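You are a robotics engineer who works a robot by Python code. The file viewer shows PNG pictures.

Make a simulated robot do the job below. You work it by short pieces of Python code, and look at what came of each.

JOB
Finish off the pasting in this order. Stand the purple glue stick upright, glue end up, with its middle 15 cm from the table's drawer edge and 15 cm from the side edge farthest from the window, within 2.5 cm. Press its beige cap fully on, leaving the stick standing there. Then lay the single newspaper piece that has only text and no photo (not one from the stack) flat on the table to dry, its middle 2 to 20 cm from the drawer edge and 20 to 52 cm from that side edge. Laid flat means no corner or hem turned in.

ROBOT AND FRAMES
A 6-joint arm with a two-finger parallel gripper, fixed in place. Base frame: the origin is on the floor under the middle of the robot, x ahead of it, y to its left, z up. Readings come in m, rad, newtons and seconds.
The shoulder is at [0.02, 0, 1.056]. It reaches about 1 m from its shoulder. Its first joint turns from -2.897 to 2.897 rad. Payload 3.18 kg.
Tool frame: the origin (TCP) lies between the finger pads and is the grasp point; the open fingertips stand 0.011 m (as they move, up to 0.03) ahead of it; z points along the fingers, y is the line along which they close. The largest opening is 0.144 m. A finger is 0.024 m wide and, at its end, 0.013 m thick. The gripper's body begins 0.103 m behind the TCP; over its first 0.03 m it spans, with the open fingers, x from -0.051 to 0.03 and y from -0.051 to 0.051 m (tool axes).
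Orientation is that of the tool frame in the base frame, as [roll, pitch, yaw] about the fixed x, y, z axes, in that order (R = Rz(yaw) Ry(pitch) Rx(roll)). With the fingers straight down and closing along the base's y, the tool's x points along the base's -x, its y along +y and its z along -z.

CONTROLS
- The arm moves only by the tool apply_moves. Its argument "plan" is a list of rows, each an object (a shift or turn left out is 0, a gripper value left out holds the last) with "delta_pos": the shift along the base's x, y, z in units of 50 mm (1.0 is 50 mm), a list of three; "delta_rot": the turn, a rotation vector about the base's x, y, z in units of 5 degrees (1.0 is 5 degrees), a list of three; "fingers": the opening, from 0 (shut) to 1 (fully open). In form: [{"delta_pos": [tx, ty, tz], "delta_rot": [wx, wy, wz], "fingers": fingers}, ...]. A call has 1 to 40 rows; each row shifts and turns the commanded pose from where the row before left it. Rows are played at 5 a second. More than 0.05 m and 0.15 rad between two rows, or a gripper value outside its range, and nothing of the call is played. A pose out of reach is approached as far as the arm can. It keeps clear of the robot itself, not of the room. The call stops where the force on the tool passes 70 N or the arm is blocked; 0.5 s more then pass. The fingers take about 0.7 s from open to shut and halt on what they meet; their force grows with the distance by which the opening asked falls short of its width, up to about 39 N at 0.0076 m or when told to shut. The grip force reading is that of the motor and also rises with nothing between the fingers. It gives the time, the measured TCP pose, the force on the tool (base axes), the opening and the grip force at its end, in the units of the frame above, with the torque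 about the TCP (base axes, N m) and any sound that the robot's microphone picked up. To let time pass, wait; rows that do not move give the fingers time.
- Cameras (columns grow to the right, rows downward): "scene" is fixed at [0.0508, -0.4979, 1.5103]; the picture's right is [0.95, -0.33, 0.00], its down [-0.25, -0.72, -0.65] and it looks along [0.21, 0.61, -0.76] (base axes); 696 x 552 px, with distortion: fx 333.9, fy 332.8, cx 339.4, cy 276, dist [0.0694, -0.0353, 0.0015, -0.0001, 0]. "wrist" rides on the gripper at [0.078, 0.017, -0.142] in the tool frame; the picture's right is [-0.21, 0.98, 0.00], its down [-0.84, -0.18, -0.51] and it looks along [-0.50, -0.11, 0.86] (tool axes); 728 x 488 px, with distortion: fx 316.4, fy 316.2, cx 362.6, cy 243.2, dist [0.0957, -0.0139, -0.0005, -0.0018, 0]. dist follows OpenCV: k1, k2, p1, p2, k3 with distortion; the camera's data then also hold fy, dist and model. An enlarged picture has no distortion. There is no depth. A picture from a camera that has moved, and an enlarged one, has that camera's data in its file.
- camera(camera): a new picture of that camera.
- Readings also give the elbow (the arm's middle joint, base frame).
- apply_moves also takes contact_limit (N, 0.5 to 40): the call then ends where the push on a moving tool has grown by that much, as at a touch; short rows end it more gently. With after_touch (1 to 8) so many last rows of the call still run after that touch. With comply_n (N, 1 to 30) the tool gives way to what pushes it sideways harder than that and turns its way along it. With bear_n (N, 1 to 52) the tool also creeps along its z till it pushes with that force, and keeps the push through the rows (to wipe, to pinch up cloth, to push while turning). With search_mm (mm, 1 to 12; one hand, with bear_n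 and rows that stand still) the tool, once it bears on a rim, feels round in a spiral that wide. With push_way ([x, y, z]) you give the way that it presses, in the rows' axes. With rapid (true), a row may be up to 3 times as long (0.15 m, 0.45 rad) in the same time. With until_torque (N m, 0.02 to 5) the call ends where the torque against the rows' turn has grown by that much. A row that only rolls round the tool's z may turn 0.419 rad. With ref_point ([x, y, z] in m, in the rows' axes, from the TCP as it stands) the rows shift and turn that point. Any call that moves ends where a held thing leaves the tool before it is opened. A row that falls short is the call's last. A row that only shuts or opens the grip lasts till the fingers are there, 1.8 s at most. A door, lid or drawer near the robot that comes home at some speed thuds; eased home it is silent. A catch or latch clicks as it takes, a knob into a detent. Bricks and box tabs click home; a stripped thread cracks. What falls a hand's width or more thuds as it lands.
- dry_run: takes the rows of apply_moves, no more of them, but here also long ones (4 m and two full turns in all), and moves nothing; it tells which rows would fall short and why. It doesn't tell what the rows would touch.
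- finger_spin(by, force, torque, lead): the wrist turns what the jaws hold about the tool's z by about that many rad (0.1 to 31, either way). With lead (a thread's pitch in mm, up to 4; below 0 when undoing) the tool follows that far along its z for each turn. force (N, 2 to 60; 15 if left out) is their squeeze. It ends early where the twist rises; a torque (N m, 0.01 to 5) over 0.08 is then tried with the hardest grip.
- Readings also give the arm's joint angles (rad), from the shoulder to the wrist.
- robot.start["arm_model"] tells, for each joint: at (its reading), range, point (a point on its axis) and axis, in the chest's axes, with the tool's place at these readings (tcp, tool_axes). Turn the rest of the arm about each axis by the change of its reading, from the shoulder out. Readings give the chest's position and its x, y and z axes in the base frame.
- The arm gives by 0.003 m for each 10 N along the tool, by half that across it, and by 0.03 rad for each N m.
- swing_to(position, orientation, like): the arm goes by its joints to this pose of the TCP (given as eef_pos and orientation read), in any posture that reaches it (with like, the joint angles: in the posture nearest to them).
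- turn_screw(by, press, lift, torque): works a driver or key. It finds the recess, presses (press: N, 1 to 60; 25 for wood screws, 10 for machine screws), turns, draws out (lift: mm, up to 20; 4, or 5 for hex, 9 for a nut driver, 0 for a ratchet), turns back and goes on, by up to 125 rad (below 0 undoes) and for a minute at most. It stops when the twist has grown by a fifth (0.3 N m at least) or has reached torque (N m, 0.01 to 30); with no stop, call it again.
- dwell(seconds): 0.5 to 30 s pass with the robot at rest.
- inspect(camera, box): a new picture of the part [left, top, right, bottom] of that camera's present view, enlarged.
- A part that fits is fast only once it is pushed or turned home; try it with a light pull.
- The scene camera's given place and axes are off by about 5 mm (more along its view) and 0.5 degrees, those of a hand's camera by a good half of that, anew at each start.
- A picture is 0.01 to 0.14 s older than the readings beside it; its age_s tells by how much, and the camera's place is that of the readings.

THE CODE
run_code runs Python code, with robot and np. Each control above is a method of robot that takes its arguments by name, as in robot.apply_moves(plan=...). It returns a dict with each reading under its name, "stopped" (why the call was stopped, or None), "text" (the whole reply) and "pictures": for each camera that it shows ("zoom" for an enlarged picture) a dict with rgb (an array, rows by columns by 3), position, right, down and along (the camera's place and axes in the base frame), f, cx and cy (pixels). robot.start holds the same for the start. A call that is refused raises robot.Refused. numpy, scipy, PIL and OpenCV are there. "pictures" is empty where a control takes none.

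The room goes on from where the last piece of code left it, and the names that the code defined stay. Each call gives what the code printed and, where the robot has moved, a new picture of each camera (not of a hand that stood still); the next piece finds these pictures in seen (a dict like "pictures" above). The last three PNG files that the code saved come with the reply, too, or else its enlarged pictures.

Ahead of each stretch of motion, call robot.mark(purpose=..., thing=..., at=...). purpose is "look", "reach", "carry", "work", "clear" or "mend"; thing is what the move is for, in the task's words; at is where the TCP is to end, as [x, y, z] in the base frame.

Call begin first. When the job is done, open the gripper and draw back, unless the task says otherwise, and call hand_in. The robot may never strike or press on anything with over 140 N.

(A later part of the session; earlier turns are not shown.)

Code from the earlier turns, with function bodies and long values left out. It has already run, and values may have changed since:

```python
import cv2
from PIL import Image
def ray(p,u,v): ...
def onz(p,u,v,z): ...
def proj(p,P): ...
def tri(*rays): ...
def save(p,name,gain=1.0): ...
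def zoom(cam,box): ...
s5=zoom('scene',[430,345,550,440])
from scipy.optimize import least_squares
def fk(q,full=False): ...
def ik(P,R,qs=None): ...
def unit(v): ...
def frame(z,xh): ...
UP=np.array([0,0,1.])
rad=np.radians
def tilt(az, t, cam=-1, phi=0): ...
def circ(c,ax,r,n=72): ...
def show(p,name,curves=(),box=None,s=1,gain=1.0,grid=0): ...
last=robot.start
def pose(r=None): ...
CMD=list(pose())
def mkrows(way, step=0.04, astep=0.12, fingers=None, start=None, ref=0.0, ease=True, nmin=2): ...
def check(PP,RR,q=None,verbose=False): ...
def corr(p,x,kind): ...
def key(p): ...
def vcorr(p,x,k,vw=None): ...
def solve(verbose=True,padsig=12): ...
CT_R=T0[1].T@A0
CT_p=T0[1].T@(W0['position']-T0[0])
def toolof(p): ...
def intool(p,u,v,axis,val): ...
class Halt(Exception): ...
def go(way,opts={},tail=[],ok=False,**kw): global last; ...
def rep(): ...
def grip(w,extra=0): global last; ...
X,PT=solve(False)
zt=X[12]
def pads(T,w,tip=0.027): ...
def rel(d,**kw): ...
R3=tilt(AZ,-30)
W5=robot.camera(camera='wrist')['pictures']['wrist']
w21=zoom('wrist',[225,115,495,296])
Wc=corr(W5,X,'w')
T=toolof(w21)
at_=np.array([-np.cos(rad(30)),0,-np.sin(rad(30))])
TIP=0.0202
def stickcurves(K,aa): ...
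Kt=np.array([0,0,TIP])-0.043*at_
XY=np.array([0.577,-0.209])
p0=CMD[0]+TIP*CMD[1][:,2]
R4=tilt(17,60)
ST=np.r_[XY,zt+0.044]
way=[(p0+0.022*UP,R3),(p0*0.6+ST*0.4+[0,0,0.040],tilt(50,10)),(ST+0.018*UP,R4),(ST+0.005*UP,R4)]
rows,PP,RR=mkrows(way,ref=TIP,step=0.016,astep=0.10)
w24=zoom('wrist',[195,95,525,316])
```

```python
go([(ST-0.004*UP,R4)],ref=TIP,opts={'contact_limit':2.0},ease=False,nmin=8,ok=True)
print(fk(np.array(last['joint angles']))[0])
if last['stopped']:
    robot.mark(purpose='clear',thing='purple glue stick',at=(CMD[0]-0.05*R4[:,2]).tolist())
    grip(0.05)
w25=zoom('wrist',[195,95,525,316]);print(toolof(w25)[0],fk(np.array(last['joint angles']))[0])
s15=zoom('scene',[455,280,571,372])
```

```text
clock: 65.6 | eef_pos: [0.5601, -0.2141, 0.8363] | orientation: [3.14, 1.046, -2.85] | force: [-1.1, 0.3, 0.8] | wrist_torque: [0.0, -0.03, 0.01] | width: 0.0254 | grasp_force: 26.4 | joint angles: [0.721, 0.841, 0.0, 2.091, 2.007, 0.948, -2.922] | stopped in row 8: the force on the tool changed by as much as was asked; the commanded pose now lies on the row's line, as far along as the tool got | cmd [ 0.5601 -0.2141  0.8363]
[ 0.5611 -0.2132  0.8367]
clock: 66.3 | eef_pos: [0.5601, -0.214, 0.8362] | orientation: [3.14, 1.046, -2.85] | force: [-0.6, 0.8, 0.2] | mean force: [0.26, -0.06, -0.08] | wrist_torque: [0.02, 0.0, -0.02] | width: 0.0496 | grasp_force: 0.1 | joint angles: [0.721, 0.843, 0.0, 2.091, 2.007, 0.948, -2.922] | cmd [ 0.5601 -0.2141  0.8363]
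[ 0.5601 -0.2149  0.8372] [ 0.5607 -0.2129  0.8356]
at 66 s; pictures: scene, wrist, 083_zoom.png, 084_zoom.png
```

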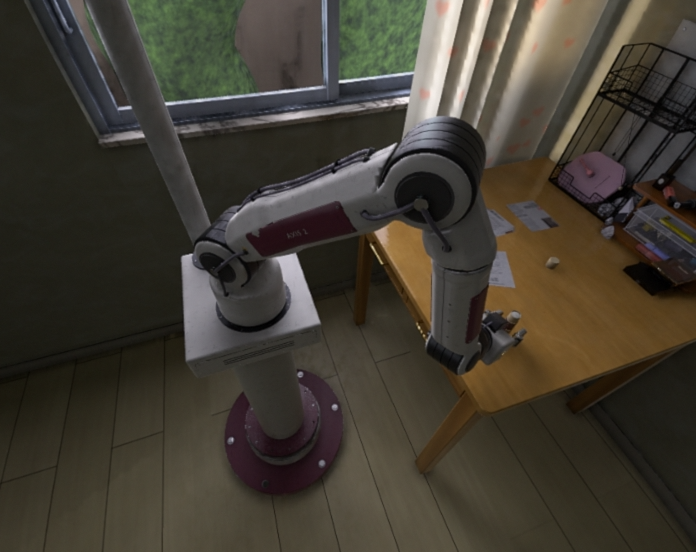

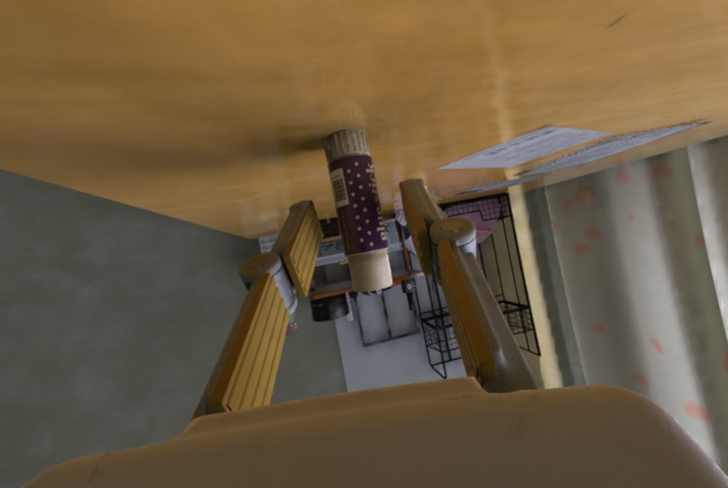

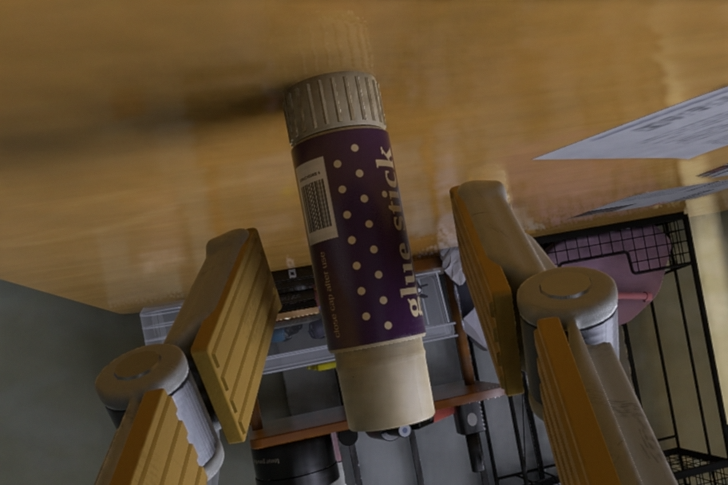

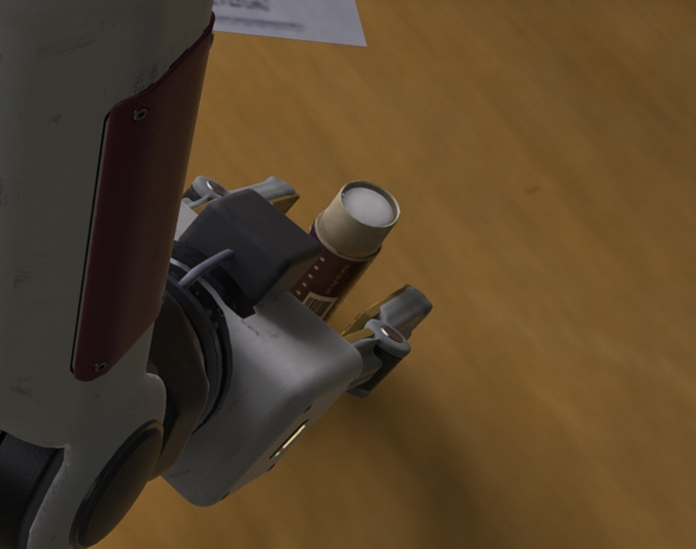

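```python
CMD[:]=[np.array([0.5603,-0.2141,0.8363]),R4]
CT=PT['cap'];print(CT,zt)
TIP=0.024;CG=np.r_[CT[:2],zt+0.013]
for t in (22,24,26,28,30):
    R=tilt(-4,t);q,e=ik(CG-TIP*R[:,2],R,np.array([0.1,1.1,0,1,0,.8,0]));print(t,q.round(2),round(e,4))
R5=tilt(-4,28)
p0=CMD[0]+TIP*R4[:,2]
pre=CG-0.03*R5[:,2]+0.018*UP
way=[(p0+[-0.012,-0.004,0.04],tilt(17,56)),(p0+[0.0,0.002,0.085],tilt(19,42)),(p0+[0.12,0.065,0.10],tilt(12,27)),(pre,R5)]
rows,PP,RR=mkrows(way,ref=TIP,step=0.03,astep=0.08);check(PP,RR,verbose=True);print(len(rows),robot.dry_run(plan=rows)['text'])
```

```text
[ 0.8524 -0.058   0.8078] 0.7817384321773851
22 [ 0.07  1.32  0.    0.52  0.    0.92 -0.  ] 0.0
24 [ 0.07  1.27  0.    0.65  0.    0.8  -0.  ] 0.0
26 [ 0.07  1.22  0.    0.76  0.    0.71 -0.  ] 0.0
28 [ 0.07  1.19  0.    0.84  0.    0.62 -0.  ] 0.0
30 [ 0.07  1.17  0.    0.91  0.    0.54 -0.  ] 0.0
[ 0.5603 -0.2141  0.8363] [ 0.72  0.84  2.09  2.    0.95 -2.92] 0.0
[ 0.5566 -0.2154  0.8468] [ 0.73  0.81  2.1   1.98  0.92 -2.89] 0.0
[ 0.5503 -0.2175  0.8677] [ 0.73  0.73  2.12  1.92  0.87 -2.82] 0.0
[ 0.5502 -0.2175  0.889 ] [ 0.72  0.66  2.1   1.82  0.78 -2.68] 0.0
[ 0.5541 -0.216   0.9069] [ 0.69  0.59  2.07  1.67  0.7  -2.49] 0.0
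[ 0.5599 -0.2135  0.9208] [ 0.65  0.55  2.02  1.49  0.63 -2.28] 0.0
[ 0.5676 -0.2099  0.9289] [ 0.61  0.54  1.96  1.31  0.58 -2.06] 0.0
[ 0.5855 -0.2006  0.9345] [ 0.55  0.53  1.91  1.16  0.53 -1.84] 0.0
[ 0.6129 -0.1864  0.9392] [ 0.48  0.55  1.81  0.96  0.5  -1.55] 0.0
[ 0.6446 -0.1698  0.9429] [ 0.4   0.59  1.7   0.72  0.51 -1.23] 0.0
[ 0.6752 -0.1533  0.9451] [ 0.33  0.65  1.56  0.5   0.56 -0.93] 0.0
[ 0.6999 -0.1391  0.9451] [ 0.28  0.7   1.46  0.38  0.6  -0.74] 0.0
[ 0.7223 -0.1255  0.9404] [ 0.24  0.74  1.39  0.32  0.59 -0.62] 0.0
[ 0.7442 -0.1118  0.9313] [ 0.21  0.79  1.32  0.25  0.59 -0.49] 0.0
[ 0.7656 -0.0982  0.9183] [ 0.17  0.85  1.24  0.19  0.59 -0.36] 0.0
[ 0.7864 -0.0844  0.902 ] [ 0.14  0.92  1.16  0.13  0.59 -0.24] 0.0
[ 0.8066 -0.0707  0.8829] [ 0.1   0.99  1.06  0.06  0.6  -0.12] 0.0
[ 0.8208 -0.0608  0.8677] [ 0.08  1.05  0.99  0.02  0.62 -0.04] 0.0
[ 0.8271 -0.0562  0.8604] [ 0.07  1.08  0.95  0.    0.63 -0.  ] 0.0
ik err 0.0000 max dq [0.08 0.08 0.14 0.24 0.09 0.32] q5 range 0.5 0.95 end [ 0.07  1.08  0.95  0.    0.63 -0.  ]
18 every row is in reach
at 66 s; pictures: scene, wrist
```

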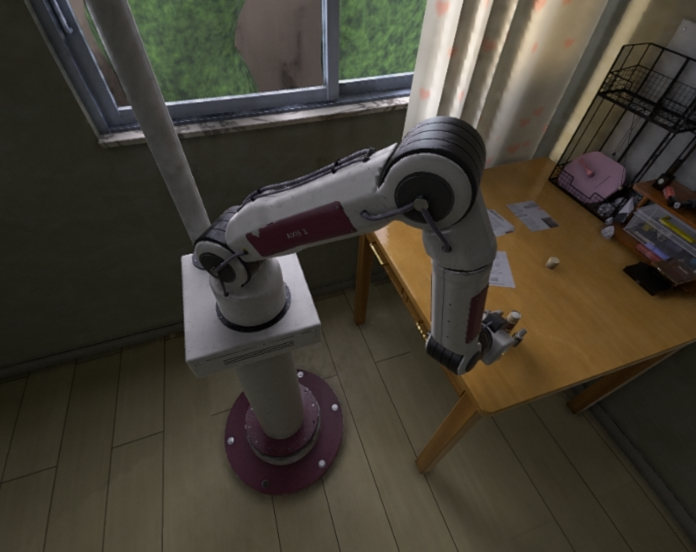

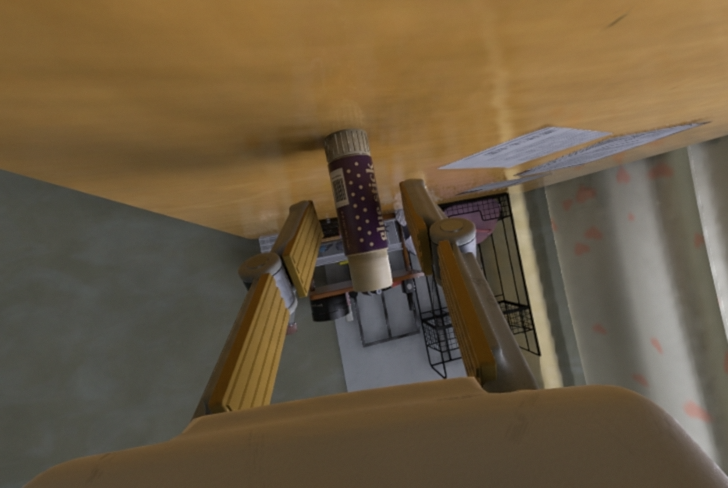

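```python
R5=tilt(-4,24.5)
pre=CG-0.028*R5[:,2]+0.008*UP
way=[(p0+[-0.012,-0.004,0.04],tilt(17,56)),(p0+[0.0,0.002,0.085],tilt(19,42)),(p0+[0.12,0.065,0.09],tilt(12,27)),(pre,R5)]
rows,PP,RR=mkrows(way,ref=TIP,step=0.028,astep=0.075);check(PP,RR)
robot.mark(purpose='reach',thing='beige cap',at=(CG-TIP*R5[:,2]).tolist())
go(way,ref=TIP,step=0.028,astep=0.075)
w26=zoom('wrist',[270,120,450,241]);print(toolof(w26)[0],fk(np.array(last['joint angles']))[0])
s16=zoom('scene',[450,285,566,377])
s17=zoom('scene',[495,205,611,297])
```

```text
ik err 0.0000 max dq [0.07 0.08 0.13 0.23 0.09 0.3 ] q5 range 0.49 0.95 end [ 0.07  1.15  0.79  0.    0.77 -0.  ]
clock: 70.6 | eef_pos: [0.8309, -0.0568, 0.8492] | orientation: [3.142, 0.428, 3.074] | force: [0.6, -0.4, 0.3] | wrist_torque: [0.02, -0.02, 0.02] | width: 0.0496 | grasp_force: 0.0 | joint angles: [0.07, 1.159, 0.0, 0.785, 0.002, 0.771, -0.003] | cmd [ 0.8309 -0.0565  0.8501]
[ 0.8296 -0.0584  0.8516] [ 0.8317 -0.0551  0.85  ]
at 71 s; pictures: scene, wrist, 089_zoom.png, 090_zoom.png, 091_zoom.png
```

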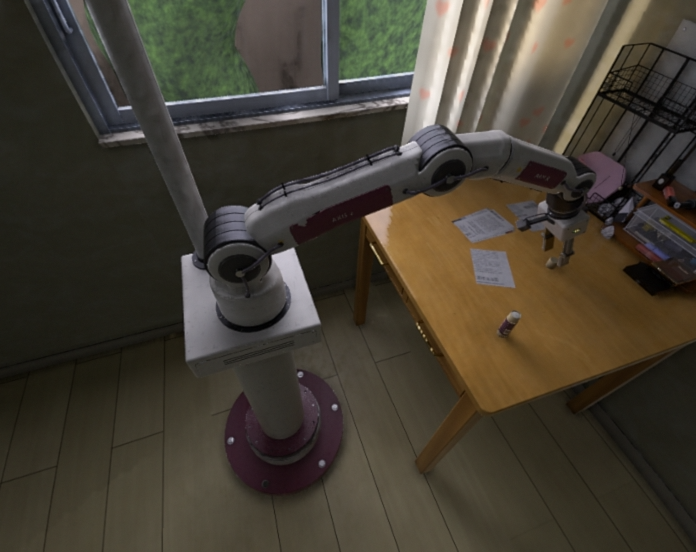

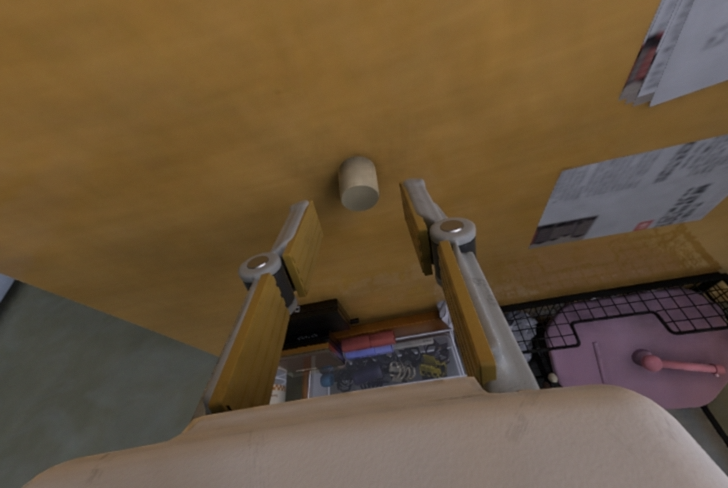

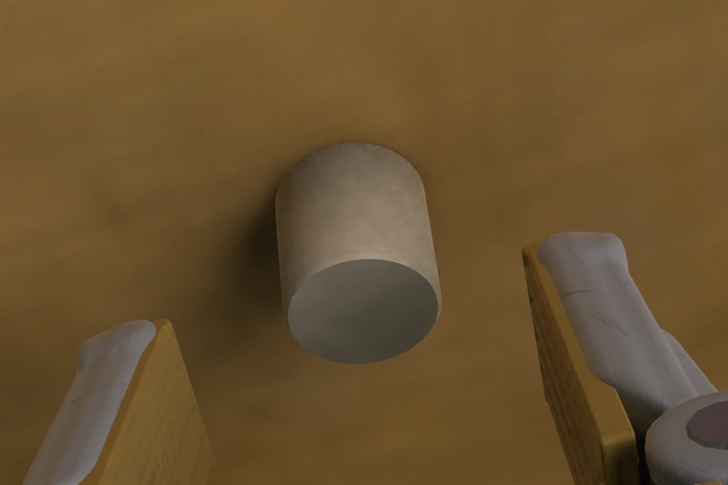

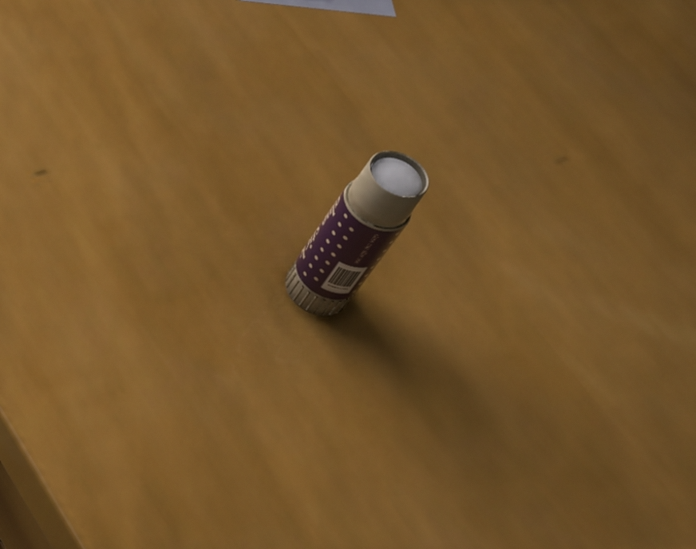

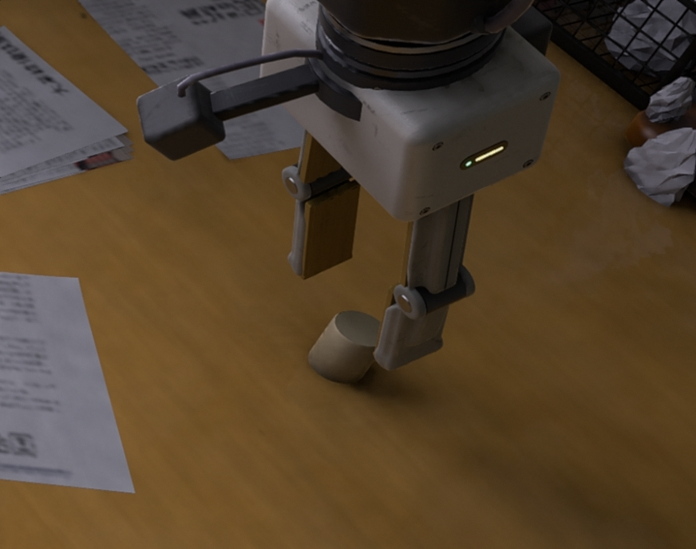

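```python
def attool(p,T):
    q=dict(p);q['position']=T[0]+T[1]@CT_p;q['right'],q['down'],q['along']=(T[1]@CT_R).T
    return corr(q,X,'w')
w26c=attool(w26,CMD)
print('cap top',onz(w26c,363,311,zt+0.026),onz(corr(w26,X,'w'),363,311,zt+0.026),CT)
c=onz(w26c,363,311,zt+0.026)
show(w26c,'o1.png',[circ(c,UP,.0117),circ(c-0.026*UP,UP,.0127)],[230,110,490,390],3,1.4)
s16c=corr(s16,X,'s')
print('stick top',onz(s16c,399,175,zt+0.084),'base',onz(s16c,318,290,zt))
c2=onz(s16c,399,175,zt+0.084)
show(s16c,'o2.png',[circ(c2,UP,.011),circ(c2-0.0195*UP,UP,.0127),circ(c2-0.084*UP,UP,.012)],[260,130,460,330],4,1.4)
```

```text
cap top [ 0.8505 -0.0579  0.8077] [ 0.8507 -0.0601  0.8077] [ 0.8524 -0.058   0.8078]
stick top [ 0.5811 -0.2076  0.8657] base [ 0.5808 -0.2082  0.7817]
at 71 s; pictures: o1.png, o2.png
```

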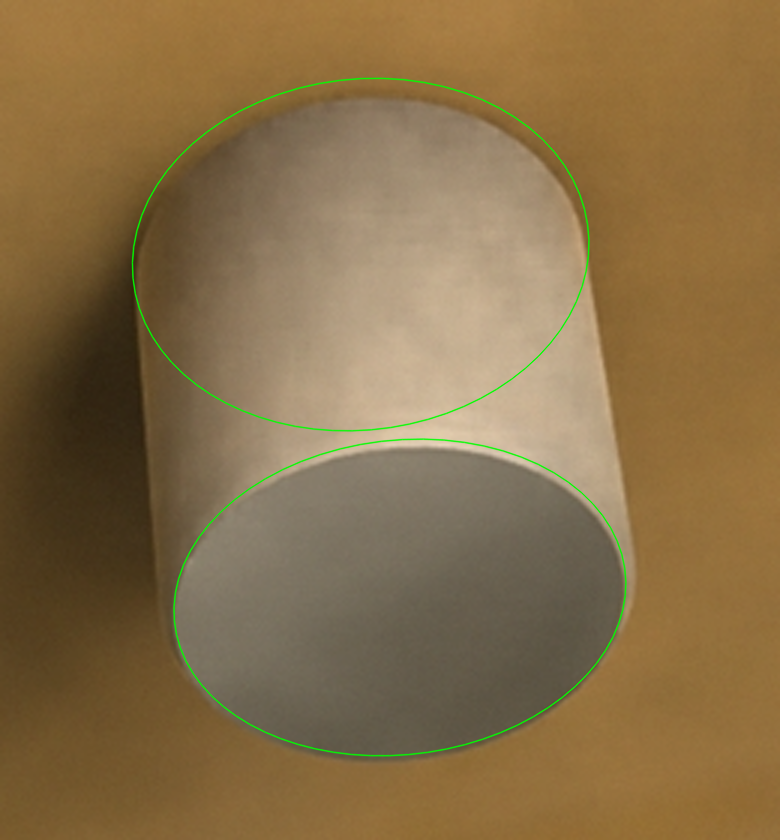

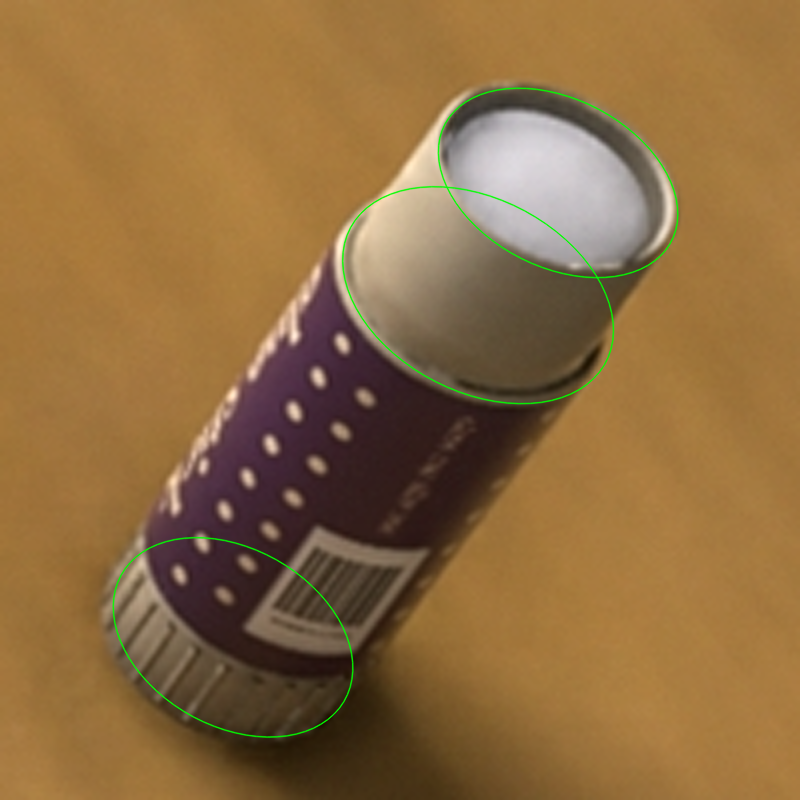

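```python
TIP=0.0225;CG=np.array([0.8513,-0.058,0.7945])
go([(CG,R5)],ref=TIP,step=0.012,fingers=0.04)
grip(0.018)
CAPG=[CMD[0].copy(),CMD[1].copy()]
w27=zoom('wrist',[280,150,430,250]);print(toolof(w27)[0],fk(np.array(last['joint angles']))[0])
s18=zoom('scene',[495,205,611,297])
c=np.array([0.852,-0.058,zt+0.025])
show(attool(w27,CMD),'o1.png',[circ(c,UP,.0117),circ(c-0.025*UP,UP,.0127)],[130,20,600,470],2,1.4)
show(corr(s18,X,'s'),'o2.png',[],[230,200,480,420],3,1.4)
```

```text
clock: 72.5 | eef_pos: [0.8416, -0.0582, 0.8135] | orientation: [3.141, 0.427, 3.071] | force: [0.0, 0.2, -0.5] | wrist_torque: [-0.02, 0.0, -0.01] | width: 0.0397 | grasp_force: 0.1 | joint angles: [0.07, 1.264, 0.0, 0.668, 0.002, 0.784, -0.003] | cmd [ 0.842  -0.0573  0.815 ]
clock: 73.2 | eef_pos: [0.8416, -0.0582, 0.8136] | orientation: [3.141, 0.428, 3.073] | force: [-0.4, -0.4, 0.5] | mean force: [-0.19, -0.05, -0.1] | wrist_torque: [0.03, 0.0, -0.01] | width: 0.0259 | grasp_force: 28.1 | joint angles: [0.07, 1.264, 0.0, 0.668, 0.002, 0.784, -0.003] | cmd [ 0.842  -0.0573  0.815 ]
[ 0.8416 -0.0578  0.8155] [ 0.8432 -0.0559  0.8138]
at 73 s; pictures: scene, wrist, o1.png, o2.png
```

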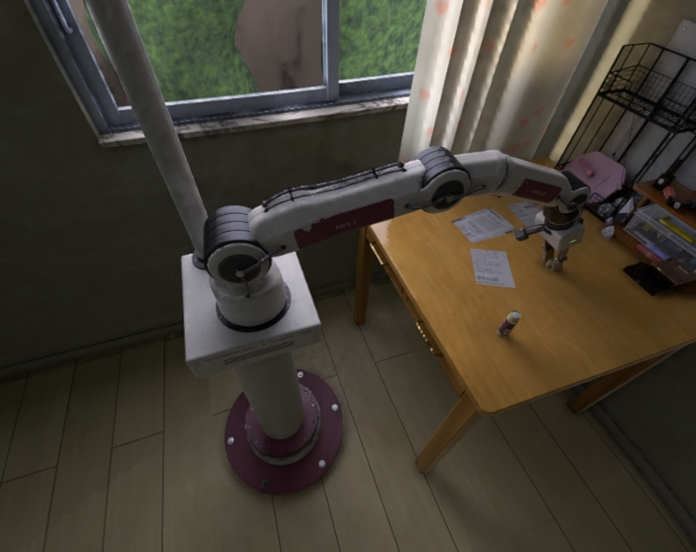

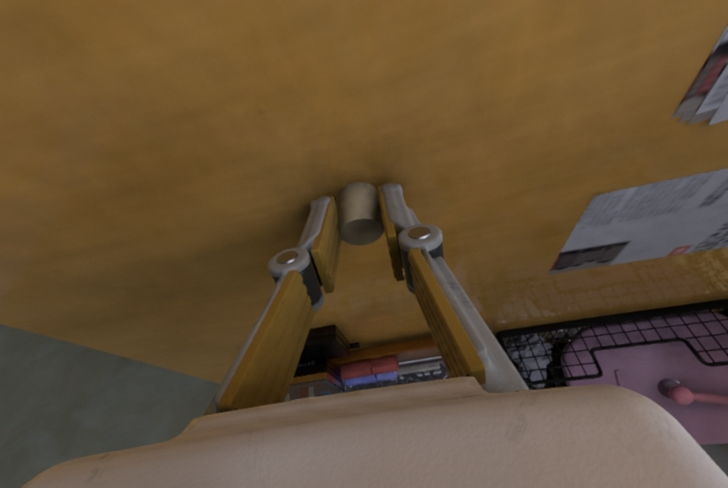

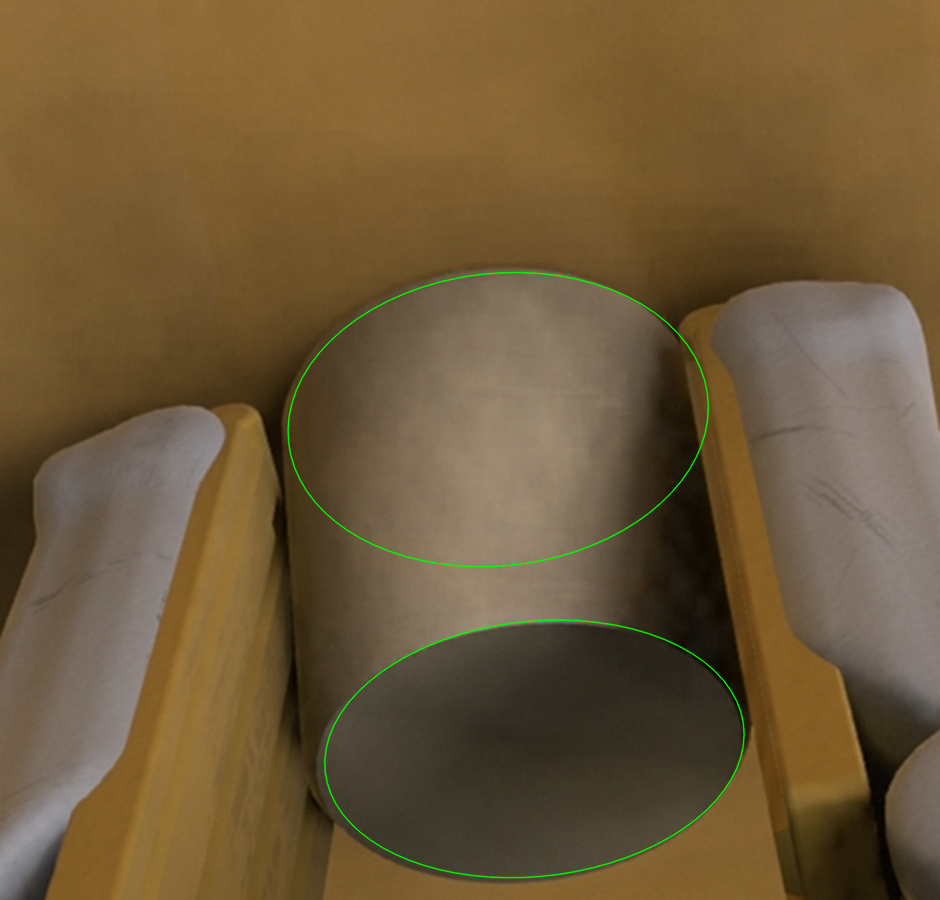

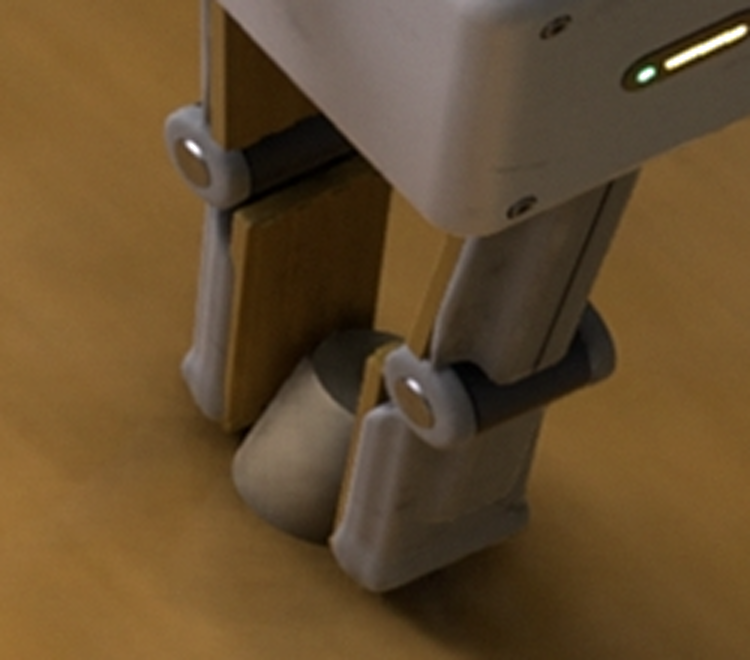

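```python
RIM=CMD[1].T@(np.array([0.852,-0.058,zt])-CMD[0]);RIM[1]=0;print(RIM)
R6=tilt(-25,24.5);ZTOP=zt+0.084
SXY=np.array([0.5775,-0.209])
def tcp_for(xy,z): return np.r_[xy,z]-R6@RIM
p0=CMD[0].copy();pe=tcp_for(SXY,ZTOP+0.008)
way=[(p0+[-0.012,-0.004,0.04],R5),(p0*0.5+pe*0.5+[0,0,0.062],tilt(-14,24.5)),(pe+[0.012,0.006,0.02],R6),(pe,R6)]
rows,PP,RR=mkrows(way,step=0.022);check(PP,RR)
robot.mark(purpose='carry',thing='beige cap',at=tcp_for(SXY,ZTOP).tolist())
go(way,step=0.022)
w28=zoom('wrist',[265,115,445,250]);print(toolof(w28)[0],fk(np.array(last['joint angles']))[0])
s19=zoom('scene',[460,262,576,354])
show(w28,'o1.png',[],[180,0,560,485],2,1.4)
show(s19,'o2.png',[],[230,170,480,470],3,1.4)
```

```text
[0.0047 0.     0.0344]
ik err 0.0000 max dq [0.02 0.06 0.1  0.02 0.04 0.03] q5 range 0.28 0.78 end [ 0.34  0.52  1.92 -0.14  0.28  0.22]
clock: 77.5 | eef_pos: [0.5697, -0.2063, 0.9054] | orientation: [3.138, 0.424, 2.703] | force: [0.7, -0.3, -0.1] | wrist_torque: [0.0, -0.02, 0.01] | width: 0.0259 | grasp_force: 38.1 | joint angles: [0.342, 0.52, 0.0, 1.911, -0.126, 0.288, 0.208] | cmd [ 0.5684 -0.2048  0.907 ]
[ 0.567  -0.2065  0.9078] [ 0.5699 -0.2044  0.9069]
at 78 s; pictures: scene, wrist, o1.png, o2.png
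```

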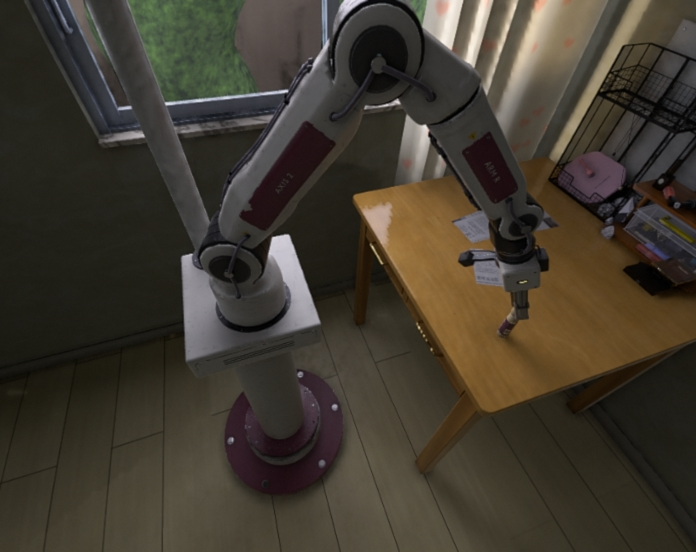

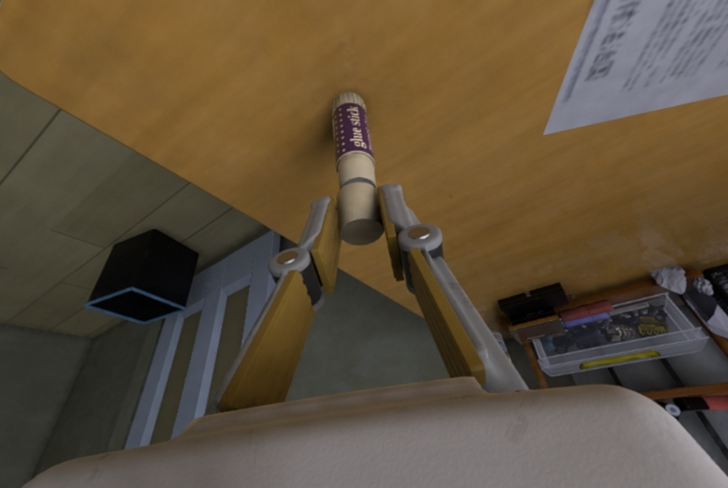

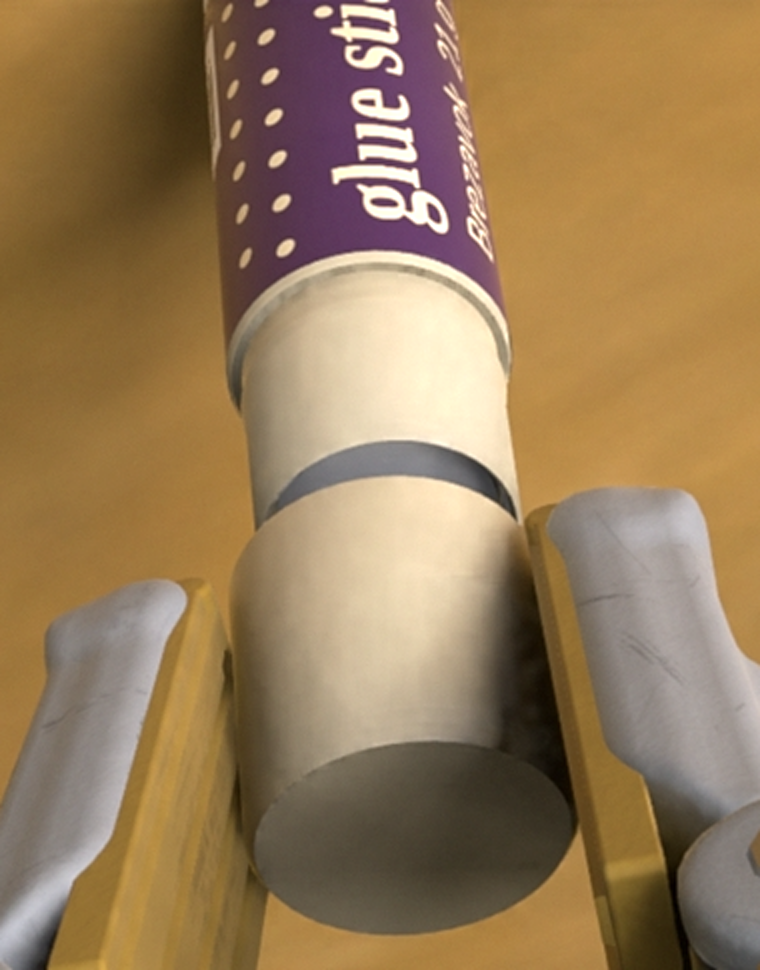

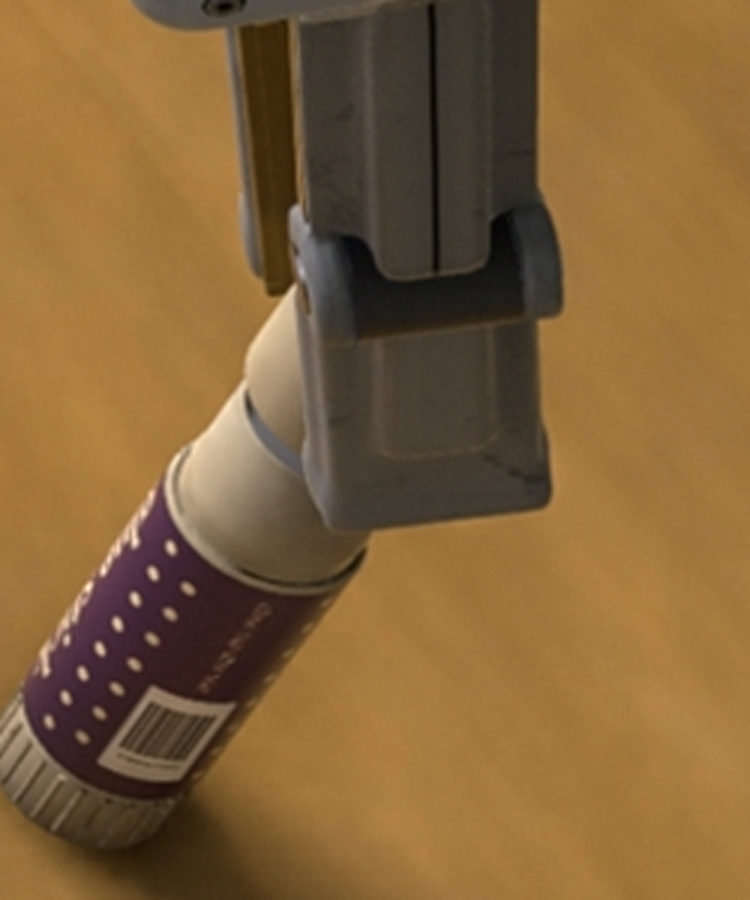

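```python
from scipy.ndimage import map_coordinates,gaussian_filter
def snap(p,pts,nrm,rng=2.5):
    im=gaussian_filter(p['rgb'].astype(float),(0.8,0.8,0));out=[]
    for q,n in zip(pts,nrm):
        s=np.arange(-rng,rng+.01,0.1);t=np.array([-n[1],n[0]])
        prof=sum(np.array([map_coordinates(im[...,c],[q[1]+s*n[1]+k*t[1],q[0]+s*n[0]+k*t[0]],order=3,prefilter=False) for c in range(3)]) for k in (-1.5,0,1.5))
        g=np.linalg.norm(np.gradient(prof,axis=1),axis=0);out.append(q+s[np.argmax(g)]*n)
    return np.array(out)
def un(pts,s,off): return (np.array(pts,float)+.5)/s-.5+off
def line(p,A,B,n=10):
    pts=np.linspace(A,B,n);t=unit(B-A);return snap(p,pts,[np.array([-t[1],t[0]])]*n)
def arc(p,pts):
    t=np.gradient(pts,axis=0);t/=np.linalg.norm(t,axis=1)[:,None];return snap(p,pts,np.c_[-t[:,1],t[:,0]])
def sil(pc,pts,xy,r):
    out=[]
    for u,v in pts:
        o,d=ray(pc,u,v);n=unit(np.cross(d,UP));out.append(abs((np.r_[xy,0]-o)@n)-r)
    return np.array(out)
def cir(pc,pts,xy,z,r): return np.array([np.linalg.norm(onz(pc,u,v,z)[:2]-xy)-r for u,v in pts])
ow=np.array([180,0]);os_=np.array([230,170])
wc=attool(w28,CMD);sc=corr(s19,X,'s')
E=dict(
 wbl=line(w28,*un([(212,170),(225,340)],2,ow)),wbr=line(w28,*un([(456,20),(502,280)],2,ow)),
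 wsh=arc(w28,un([(238,328),(260,298),(300,270),(345,254),(385,250),(430,258),(470,280),(497,310)],2,ow)),
 wnk=arc(w28,un([(275,500),(300,475),(350,449),(400,440),(450,447),(490,470),(508,493)],2,ow)),
 wcr=arc(w28,un([(240,556),(275,516),(300,499),(350,481),(400,475),(450,482),(490,499),(508,514)],2,ow)),
 wct=arc(w28,un([(262,826),(290,787),(340,758),(400,743),(450,742),(490,751)],2,ow)),
 wct2=arc(w28,un([(285,905),(330,925),(390,934),(450,928),(510,905),(550,873)],2,ow)),
 wcl=line(w28,*un([(231,610),(236,720)],2,ow),6),
 sbl=line(s19,*un([(30,678),(160,480)],3,os_)),sbr=line(s19,*un([(195,785),(335,597)],3,os_)),
 ssh=arc(s19,un([(168,510),(185,542),(215,570),(250,587),(290,595),(320,592)],3,os_)),
 scl=line(s19,*un([(254,346),(284,302)],3,os_),6),
 scr=arc(s19,un([(250,395),(260,415),(275,435),(297,452)],3,os_)))
def res(x,pr=False):
    s=x[0:2];c=s+x[2:4];zc=x[4];ds=x[5:7];rb,rc,zs,rt=x[7:11];dz=x[11]
    r=dict(wbl=sil(wc,E['wbl'],s,rb),wbr=sil(wc,E['wbr'],s,rb),wsh=cir(wc,E['wsh'],s,zs,rb),wcr=cir(wc,E['wcr'],c,zc,rc),wcl=sil(wc,E['wcl'],c,rc)*.5,
       wct=cir(wc,E['wct'],c,zc+x[12],rt),wct2=cir(wc,E['wct2'],c,zc+x[12],rt),
       sbl=sil(sc,E['sbl'],s+ds,rb),sbr=sil(sc,E['sbr'],s+ds,rb),ssh=cir(sc,E['ssh'],s+ds,zs+dz,rb),scl=sil(sc,E['scl'],c+ds,rc),scr=cir(sc,E['scr'],c+ds,zc+dz,rc))
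    if pr:
        for k,v in r.items():print(k,(v*1000).round(2))
    return np.r_[np.concatenate(list(r.values()))/0.00015,(zs-zt-0.0635)/.001,(zc-ZTOP-.008)/.0012,dz/.002,(x[12]-.025)/.0005,(rc-rb)/.0004]
s=least_squares(res,np.r_[SXY,0,0,ZTOP+.008,0.003,0,.0127,.0129,zt+.0635,.0117,0,.025],x_scale=.001,loss='soft_l1');res(s.x,True)
print(s.x*1000,np.sqrt(np.diag(np.linalg.inv(s.jac.T@s.jac)))*1000,ZTOP)
```

```text
wbl [ 0.31 -0.04  0.08  0.07  0.07  0.04  0.04  0.05  0.02  0.01]
wbr [-0.04 -0.04  0.01 -0.1  -0.07 -0.01  0.04  0.04  0.07  0.28]
wsh [-0.11 -0.13 -0.13 -0.08 -0.03  0.1   0.21  0.34]
wcr [-0.03  0.02  0.04  0.    0.02  0.01 -0.   -0.01]
wcl [ 0.07  0.05  0.1   0.08 -0.07 -0.03]
wct [ 0.01  0.01 -0.05 -0.06 -0.    0.1 ]
wct2 [ 0.    0.   -0.02  0.01  0.    0.01]
sbl [ 0.49 -0.41  0.88 -0.42  0.02 -0.25 -0.14 -0.33 -0.19  0.06]
sbr [-0.09 -0.02 -0.06 -0.02  0.05 -1.02  0.05  0.02  0.02  0.09]
ssh [ 0.49  0.2   0.01 -0.03 -0.05 -0.88]
scl [-0.03  0.01  0.01 -0.02 -0.05 -0.02]
scr [ 0.68 -0.07  0.04 -0.89]
[ 576.1004 -207.8609   -1.3812    0.2513  876.0469    3.3707   -0.5002
   12.1625   12.2369  848.222    11.5545   -1.5577   25.2649] [0.8431 0.529  0.1916 0.1073 1.0062 2.2192 1.9901 0.0846 0.1645 1.1412
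 0.1037 2.7279 0.2437] 0.8657384321773851
at 78 s; pictures: none, as the robot has not moved
```

```python
def showpts(p,name,ptsl,box,s,gain=1.3,curves=(),pc=None):
    show(pc or p,name,curves,box,s,gain,grid=10)
    im=np.array(Image.open(name))
    for pts in ptsl:
        for q in pts: cv2.circle(im,tuple(np.round(((q-box[:2]+.5)*s-.5)).astype(int)),2,(255,0,0),-1)
    Image.fromarray(im).save(name)
ims=[zoom('scene',[460,262,576,354]) for i in range(4)]
s19a=dict(ims[0]);s19a['rgb']=np.mean([i['rgb'] for i in ims]+[s19['rgb']],axis=0)
showpts(s19a,'o1.png',[v for k,v in E.items() if k[0]=='s'],[250,250,370,390],7)
showpts(w28,'o2.png',[v for k,v in E.items() if k[0]=='w'],[270,60,470,310],4,1.1)
```

```text
at 78 s; pictures: o1.png, o2.png
```

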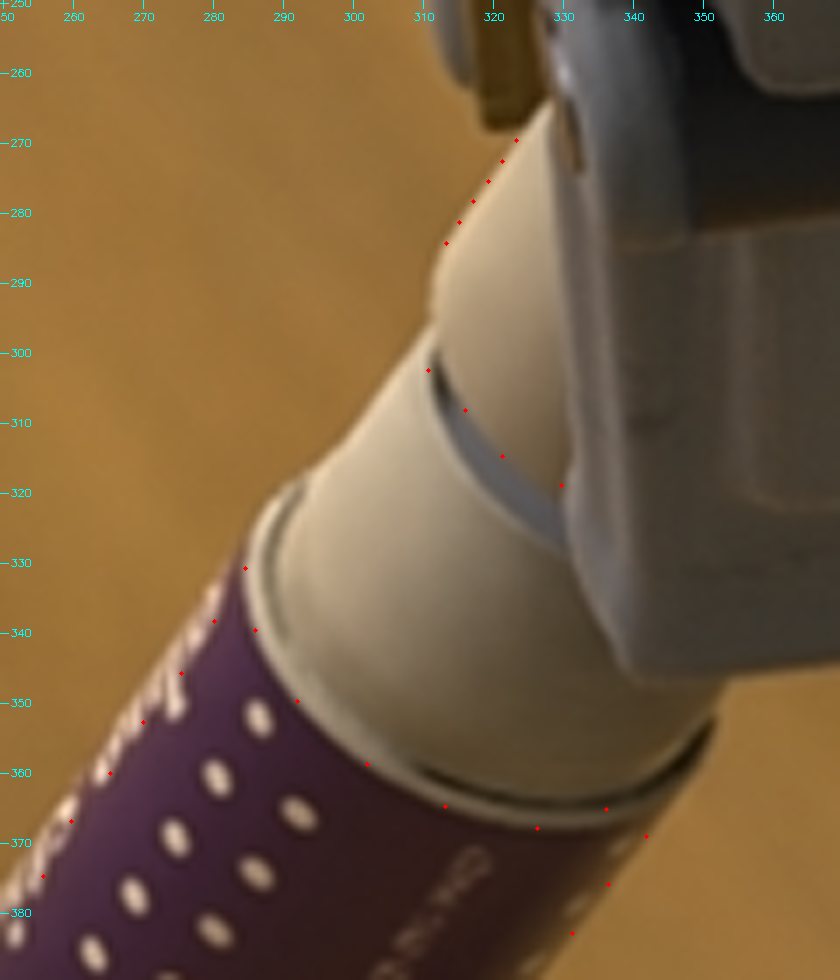

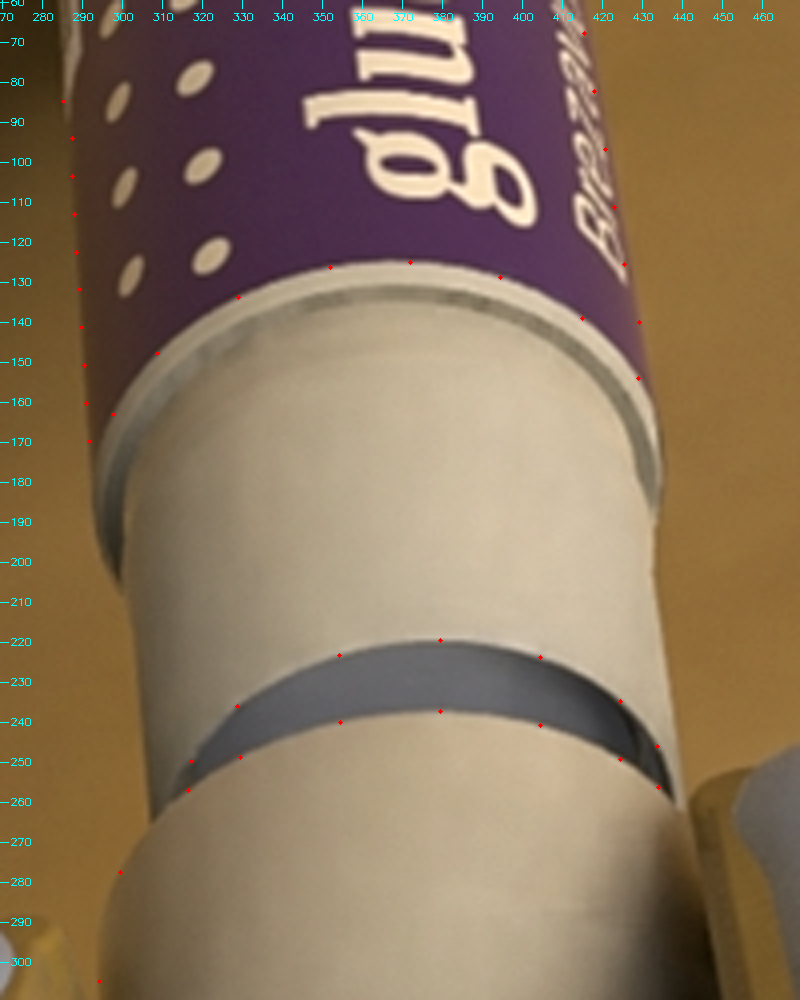

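```python
o7=np.array([250,250]);o4=np.array([270,60])
E['snl']=line(s19a,*un([(360,420),(420,340)],7,o7),6)
E['scl']=line(s19a,*un([(452,238),(540,112)],7,o7),8)
E['scr']=arc(s19a,un([(458,400),(480,430),(502,456),(530,482)],7,o7))
E['snk']=un([(440,405),(465,445),(500,487),(545,528)],7,o7)
E['wnl']=line(w28,*un([(136,660),(148,790)],4,o4),6);E['wnr']=line(w28,*un([(660,620),(680,760)],4,o4),6)
E['s16l']=line(s16,*un([(395,180),(440,115)],4,np.array([260,130])),6);E['s16r']=line(s16,*un([(625,300),(668,245)],4,np.array([260,130])),6)
def off(pc,pts,xy): return (sil(pc,pts,xy,0)*1000).round(2)
sxy=s.x[:2]+s.x[5:7]
for k in ('snl','scl','sbl','sbr'):print(k,off(sc,E[k],sxy))
for k in ('s16l','s16r'):print(k,off(s16c,E[k],sxy))
for k in ('wnl','wnr','wbl','wbr','wcl'):print(k,off(wc,E[k],s.x[:2]))
def res(x,pr=False):
    s=x[0:2];c=s+x[2:4];zc=x[4];ds=x[5:7];rn,rc,zs,rt=x[7:11];dz=x[11];ri=x[13]
    r=dict(wnl=sil(wc,E['wnl'],s,rn),wnr=sil(wc,E['wnr'],s,rn),wnk=cir(wc,E['wnk'],s,zs,ri),wcr=cir(wc,E['wcr'],c,zc,rc),wcl=sil(wc,E['wcl'],c,rc)*.5,
       wct=cir(wc,E['wct'],c,zc+x[12],rt),wct2=cir(wc,E['wct2'],c,zc+x[12],rt),
       snl=sil(sc,E['snl'],s+ds,rn),s16r=sil(s16c,E['s16r'],s+ds,rn)*.3,snk=cir(sc,E['snk'],s+ds,zs+dz,ri),scl=sil(sc,E['scl'],c+ds,rc),scr=cir(sc,E['scr'],c+ds,zc+dz,rc))
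    if pr:
        for k,v in r.items():print(k,(v*1000).round(2))
    return np.r_[np.concatenate(list(r.values()))/0.00015,(zs-ZTOP)/.001,(zc-ZTOP-.008)/.0012,dz/.002,(x[12]-.025)/.0005]
s2=least_squares(res,np.r_[SXY,0,0,ZTOP+.008,0.003,0,.011,.0129,ZTOP,.0117,0,.025,.0103],x_scale=.001,loss='soft_l1');res(s2.x,True)
print(s2.x*1000,np.sqrt(np.diag(np.linalg.inv(s2.jac.T@s2.jac)))*1000,ZTOP)
```

```text
snl [11.67 11.66 11.65 11.61 11.57 11.57]
scl [13.13 13.15 13.14 13.1  13.09 13.11 13.14 13.09]
sbl [12.66 11.75 13.05 11.74 12.18 11.92 12.02 11.83 11.97 12.22]
sbr [12.07 12.14 12.11 12.14 12.22 11.14 12.22 12.18 12.18 12.25]
s16l [11.73 11.66 11.65 11.61 11.64 10.8 ]
s16r [10.85 10.85 10.84 10.87 10.32 10.46]
wnl [10.77 10.76 10.73 10.68 10.67 10.64]
wnr [11.26 11.24 11.22 11.2  11.19 10.79]
wbl [12.47 12.13 12.24 12.23 12.23 12.2  12.21 12.21 12.18 12.17]
wbr [12.12 12.12 12.17 12.06 12.09 12.15 12.2  12.2  12.23 12.44]
wcl [13.02 12.97 13.08 13.05 12.73 12.82]
wnl [ 0.1   0.09  0.05  0.01 -0.   -0.03]
wnr [ 0.02 -0.   -0.02 -0.04 -0.06 -0.46]
wnk [-0.05  0.13  0.16  0.22  0.13  0.09  0.08]
wcr [-0.13 -0.09 -0.06 -0.09 -0.06 -0.06 -0.05 -0.05]
wcl [ 0.02  0.    0.06  0.04 -0.12 -0.08]
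wct [-0.02 -0.01 -0.06 -0.05  0.01  0.13]
wct2 [-0.02 -0.02 -0.03  0.02  0.03  0.04]
snl [ 0.05  0.04  0.04 -0.   -0.04 -0.05]
s16r [ 0.07  0.07  0.07  0.08 -0.09 -0.05]
snk [-0.15 -0.53 -0.61 -0.31]
scl [ 0.02  0.04  0.03 -0.01 -0.02 -0.    0.02 -0.02]
scr [1.22 0.14 0.21 0.21]
[ 578.0996 -208.7736   -0.9266   -0.4348  873.2423    2.3162    1.4945
   11.1377   12.5604  866.9725   11.8019    0.1177   25.8527   10.5493] [0.8572 0.537  0.2008 0.1057 0.9792 1.5924 1.3862 0.0875 0.1731 1.0289
 0.1028 1.9559 0.2488 0.2392] 0.8657384321773851
at 78 s; pictures: none, as the robot has not moved
```

```python
robot.mark(purpose='work',thing='beige cap, pressed onto the glue stick',at=tcp_for(SXY,ZTOP-0.02).tolist())
rel([0.0009,0.0004,-0.005],ease=False,nmin=3)
def avg(cam,box,n=4):
    ims=[zoom(cam,box) for i in range(n)];q=dict(ims[-1]);q['rgb']=np.mean([i['rgb'] for i in ims],axis=0);return q
w29=avg('wrist',[265,115,445,250]);s20=avg('scene',[460,262,576,354])
E2=dict(snl=line(s20,*un([(350,432),(380,392)],7,o7),4))
showpts(s20,'o1.png',[],[250,250,370,390],7)
showpts(w29,'o2.png',[],[270,60,490,360],3.5,1.1)
```

```text
clock: 78.5 | eef_pos: [0.5694, -0.2046, 0.9008] | orientation: [3.138, 0.424, 2.703] | force: [0.5, 0.2, -0.2] | wrist_torque: [0.0, 0.01, 0.03] | width: 0.0259 | grasp_force: 37.9 | joint angles: [0.34, 0.529, 0.0, 1.911, -0.134, 0.281, 0.218] | cmd [ 0.5693 -0.2044  0.902 ]
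at 78 s; pictures: scene, wrist, o1.png, o2.png
```

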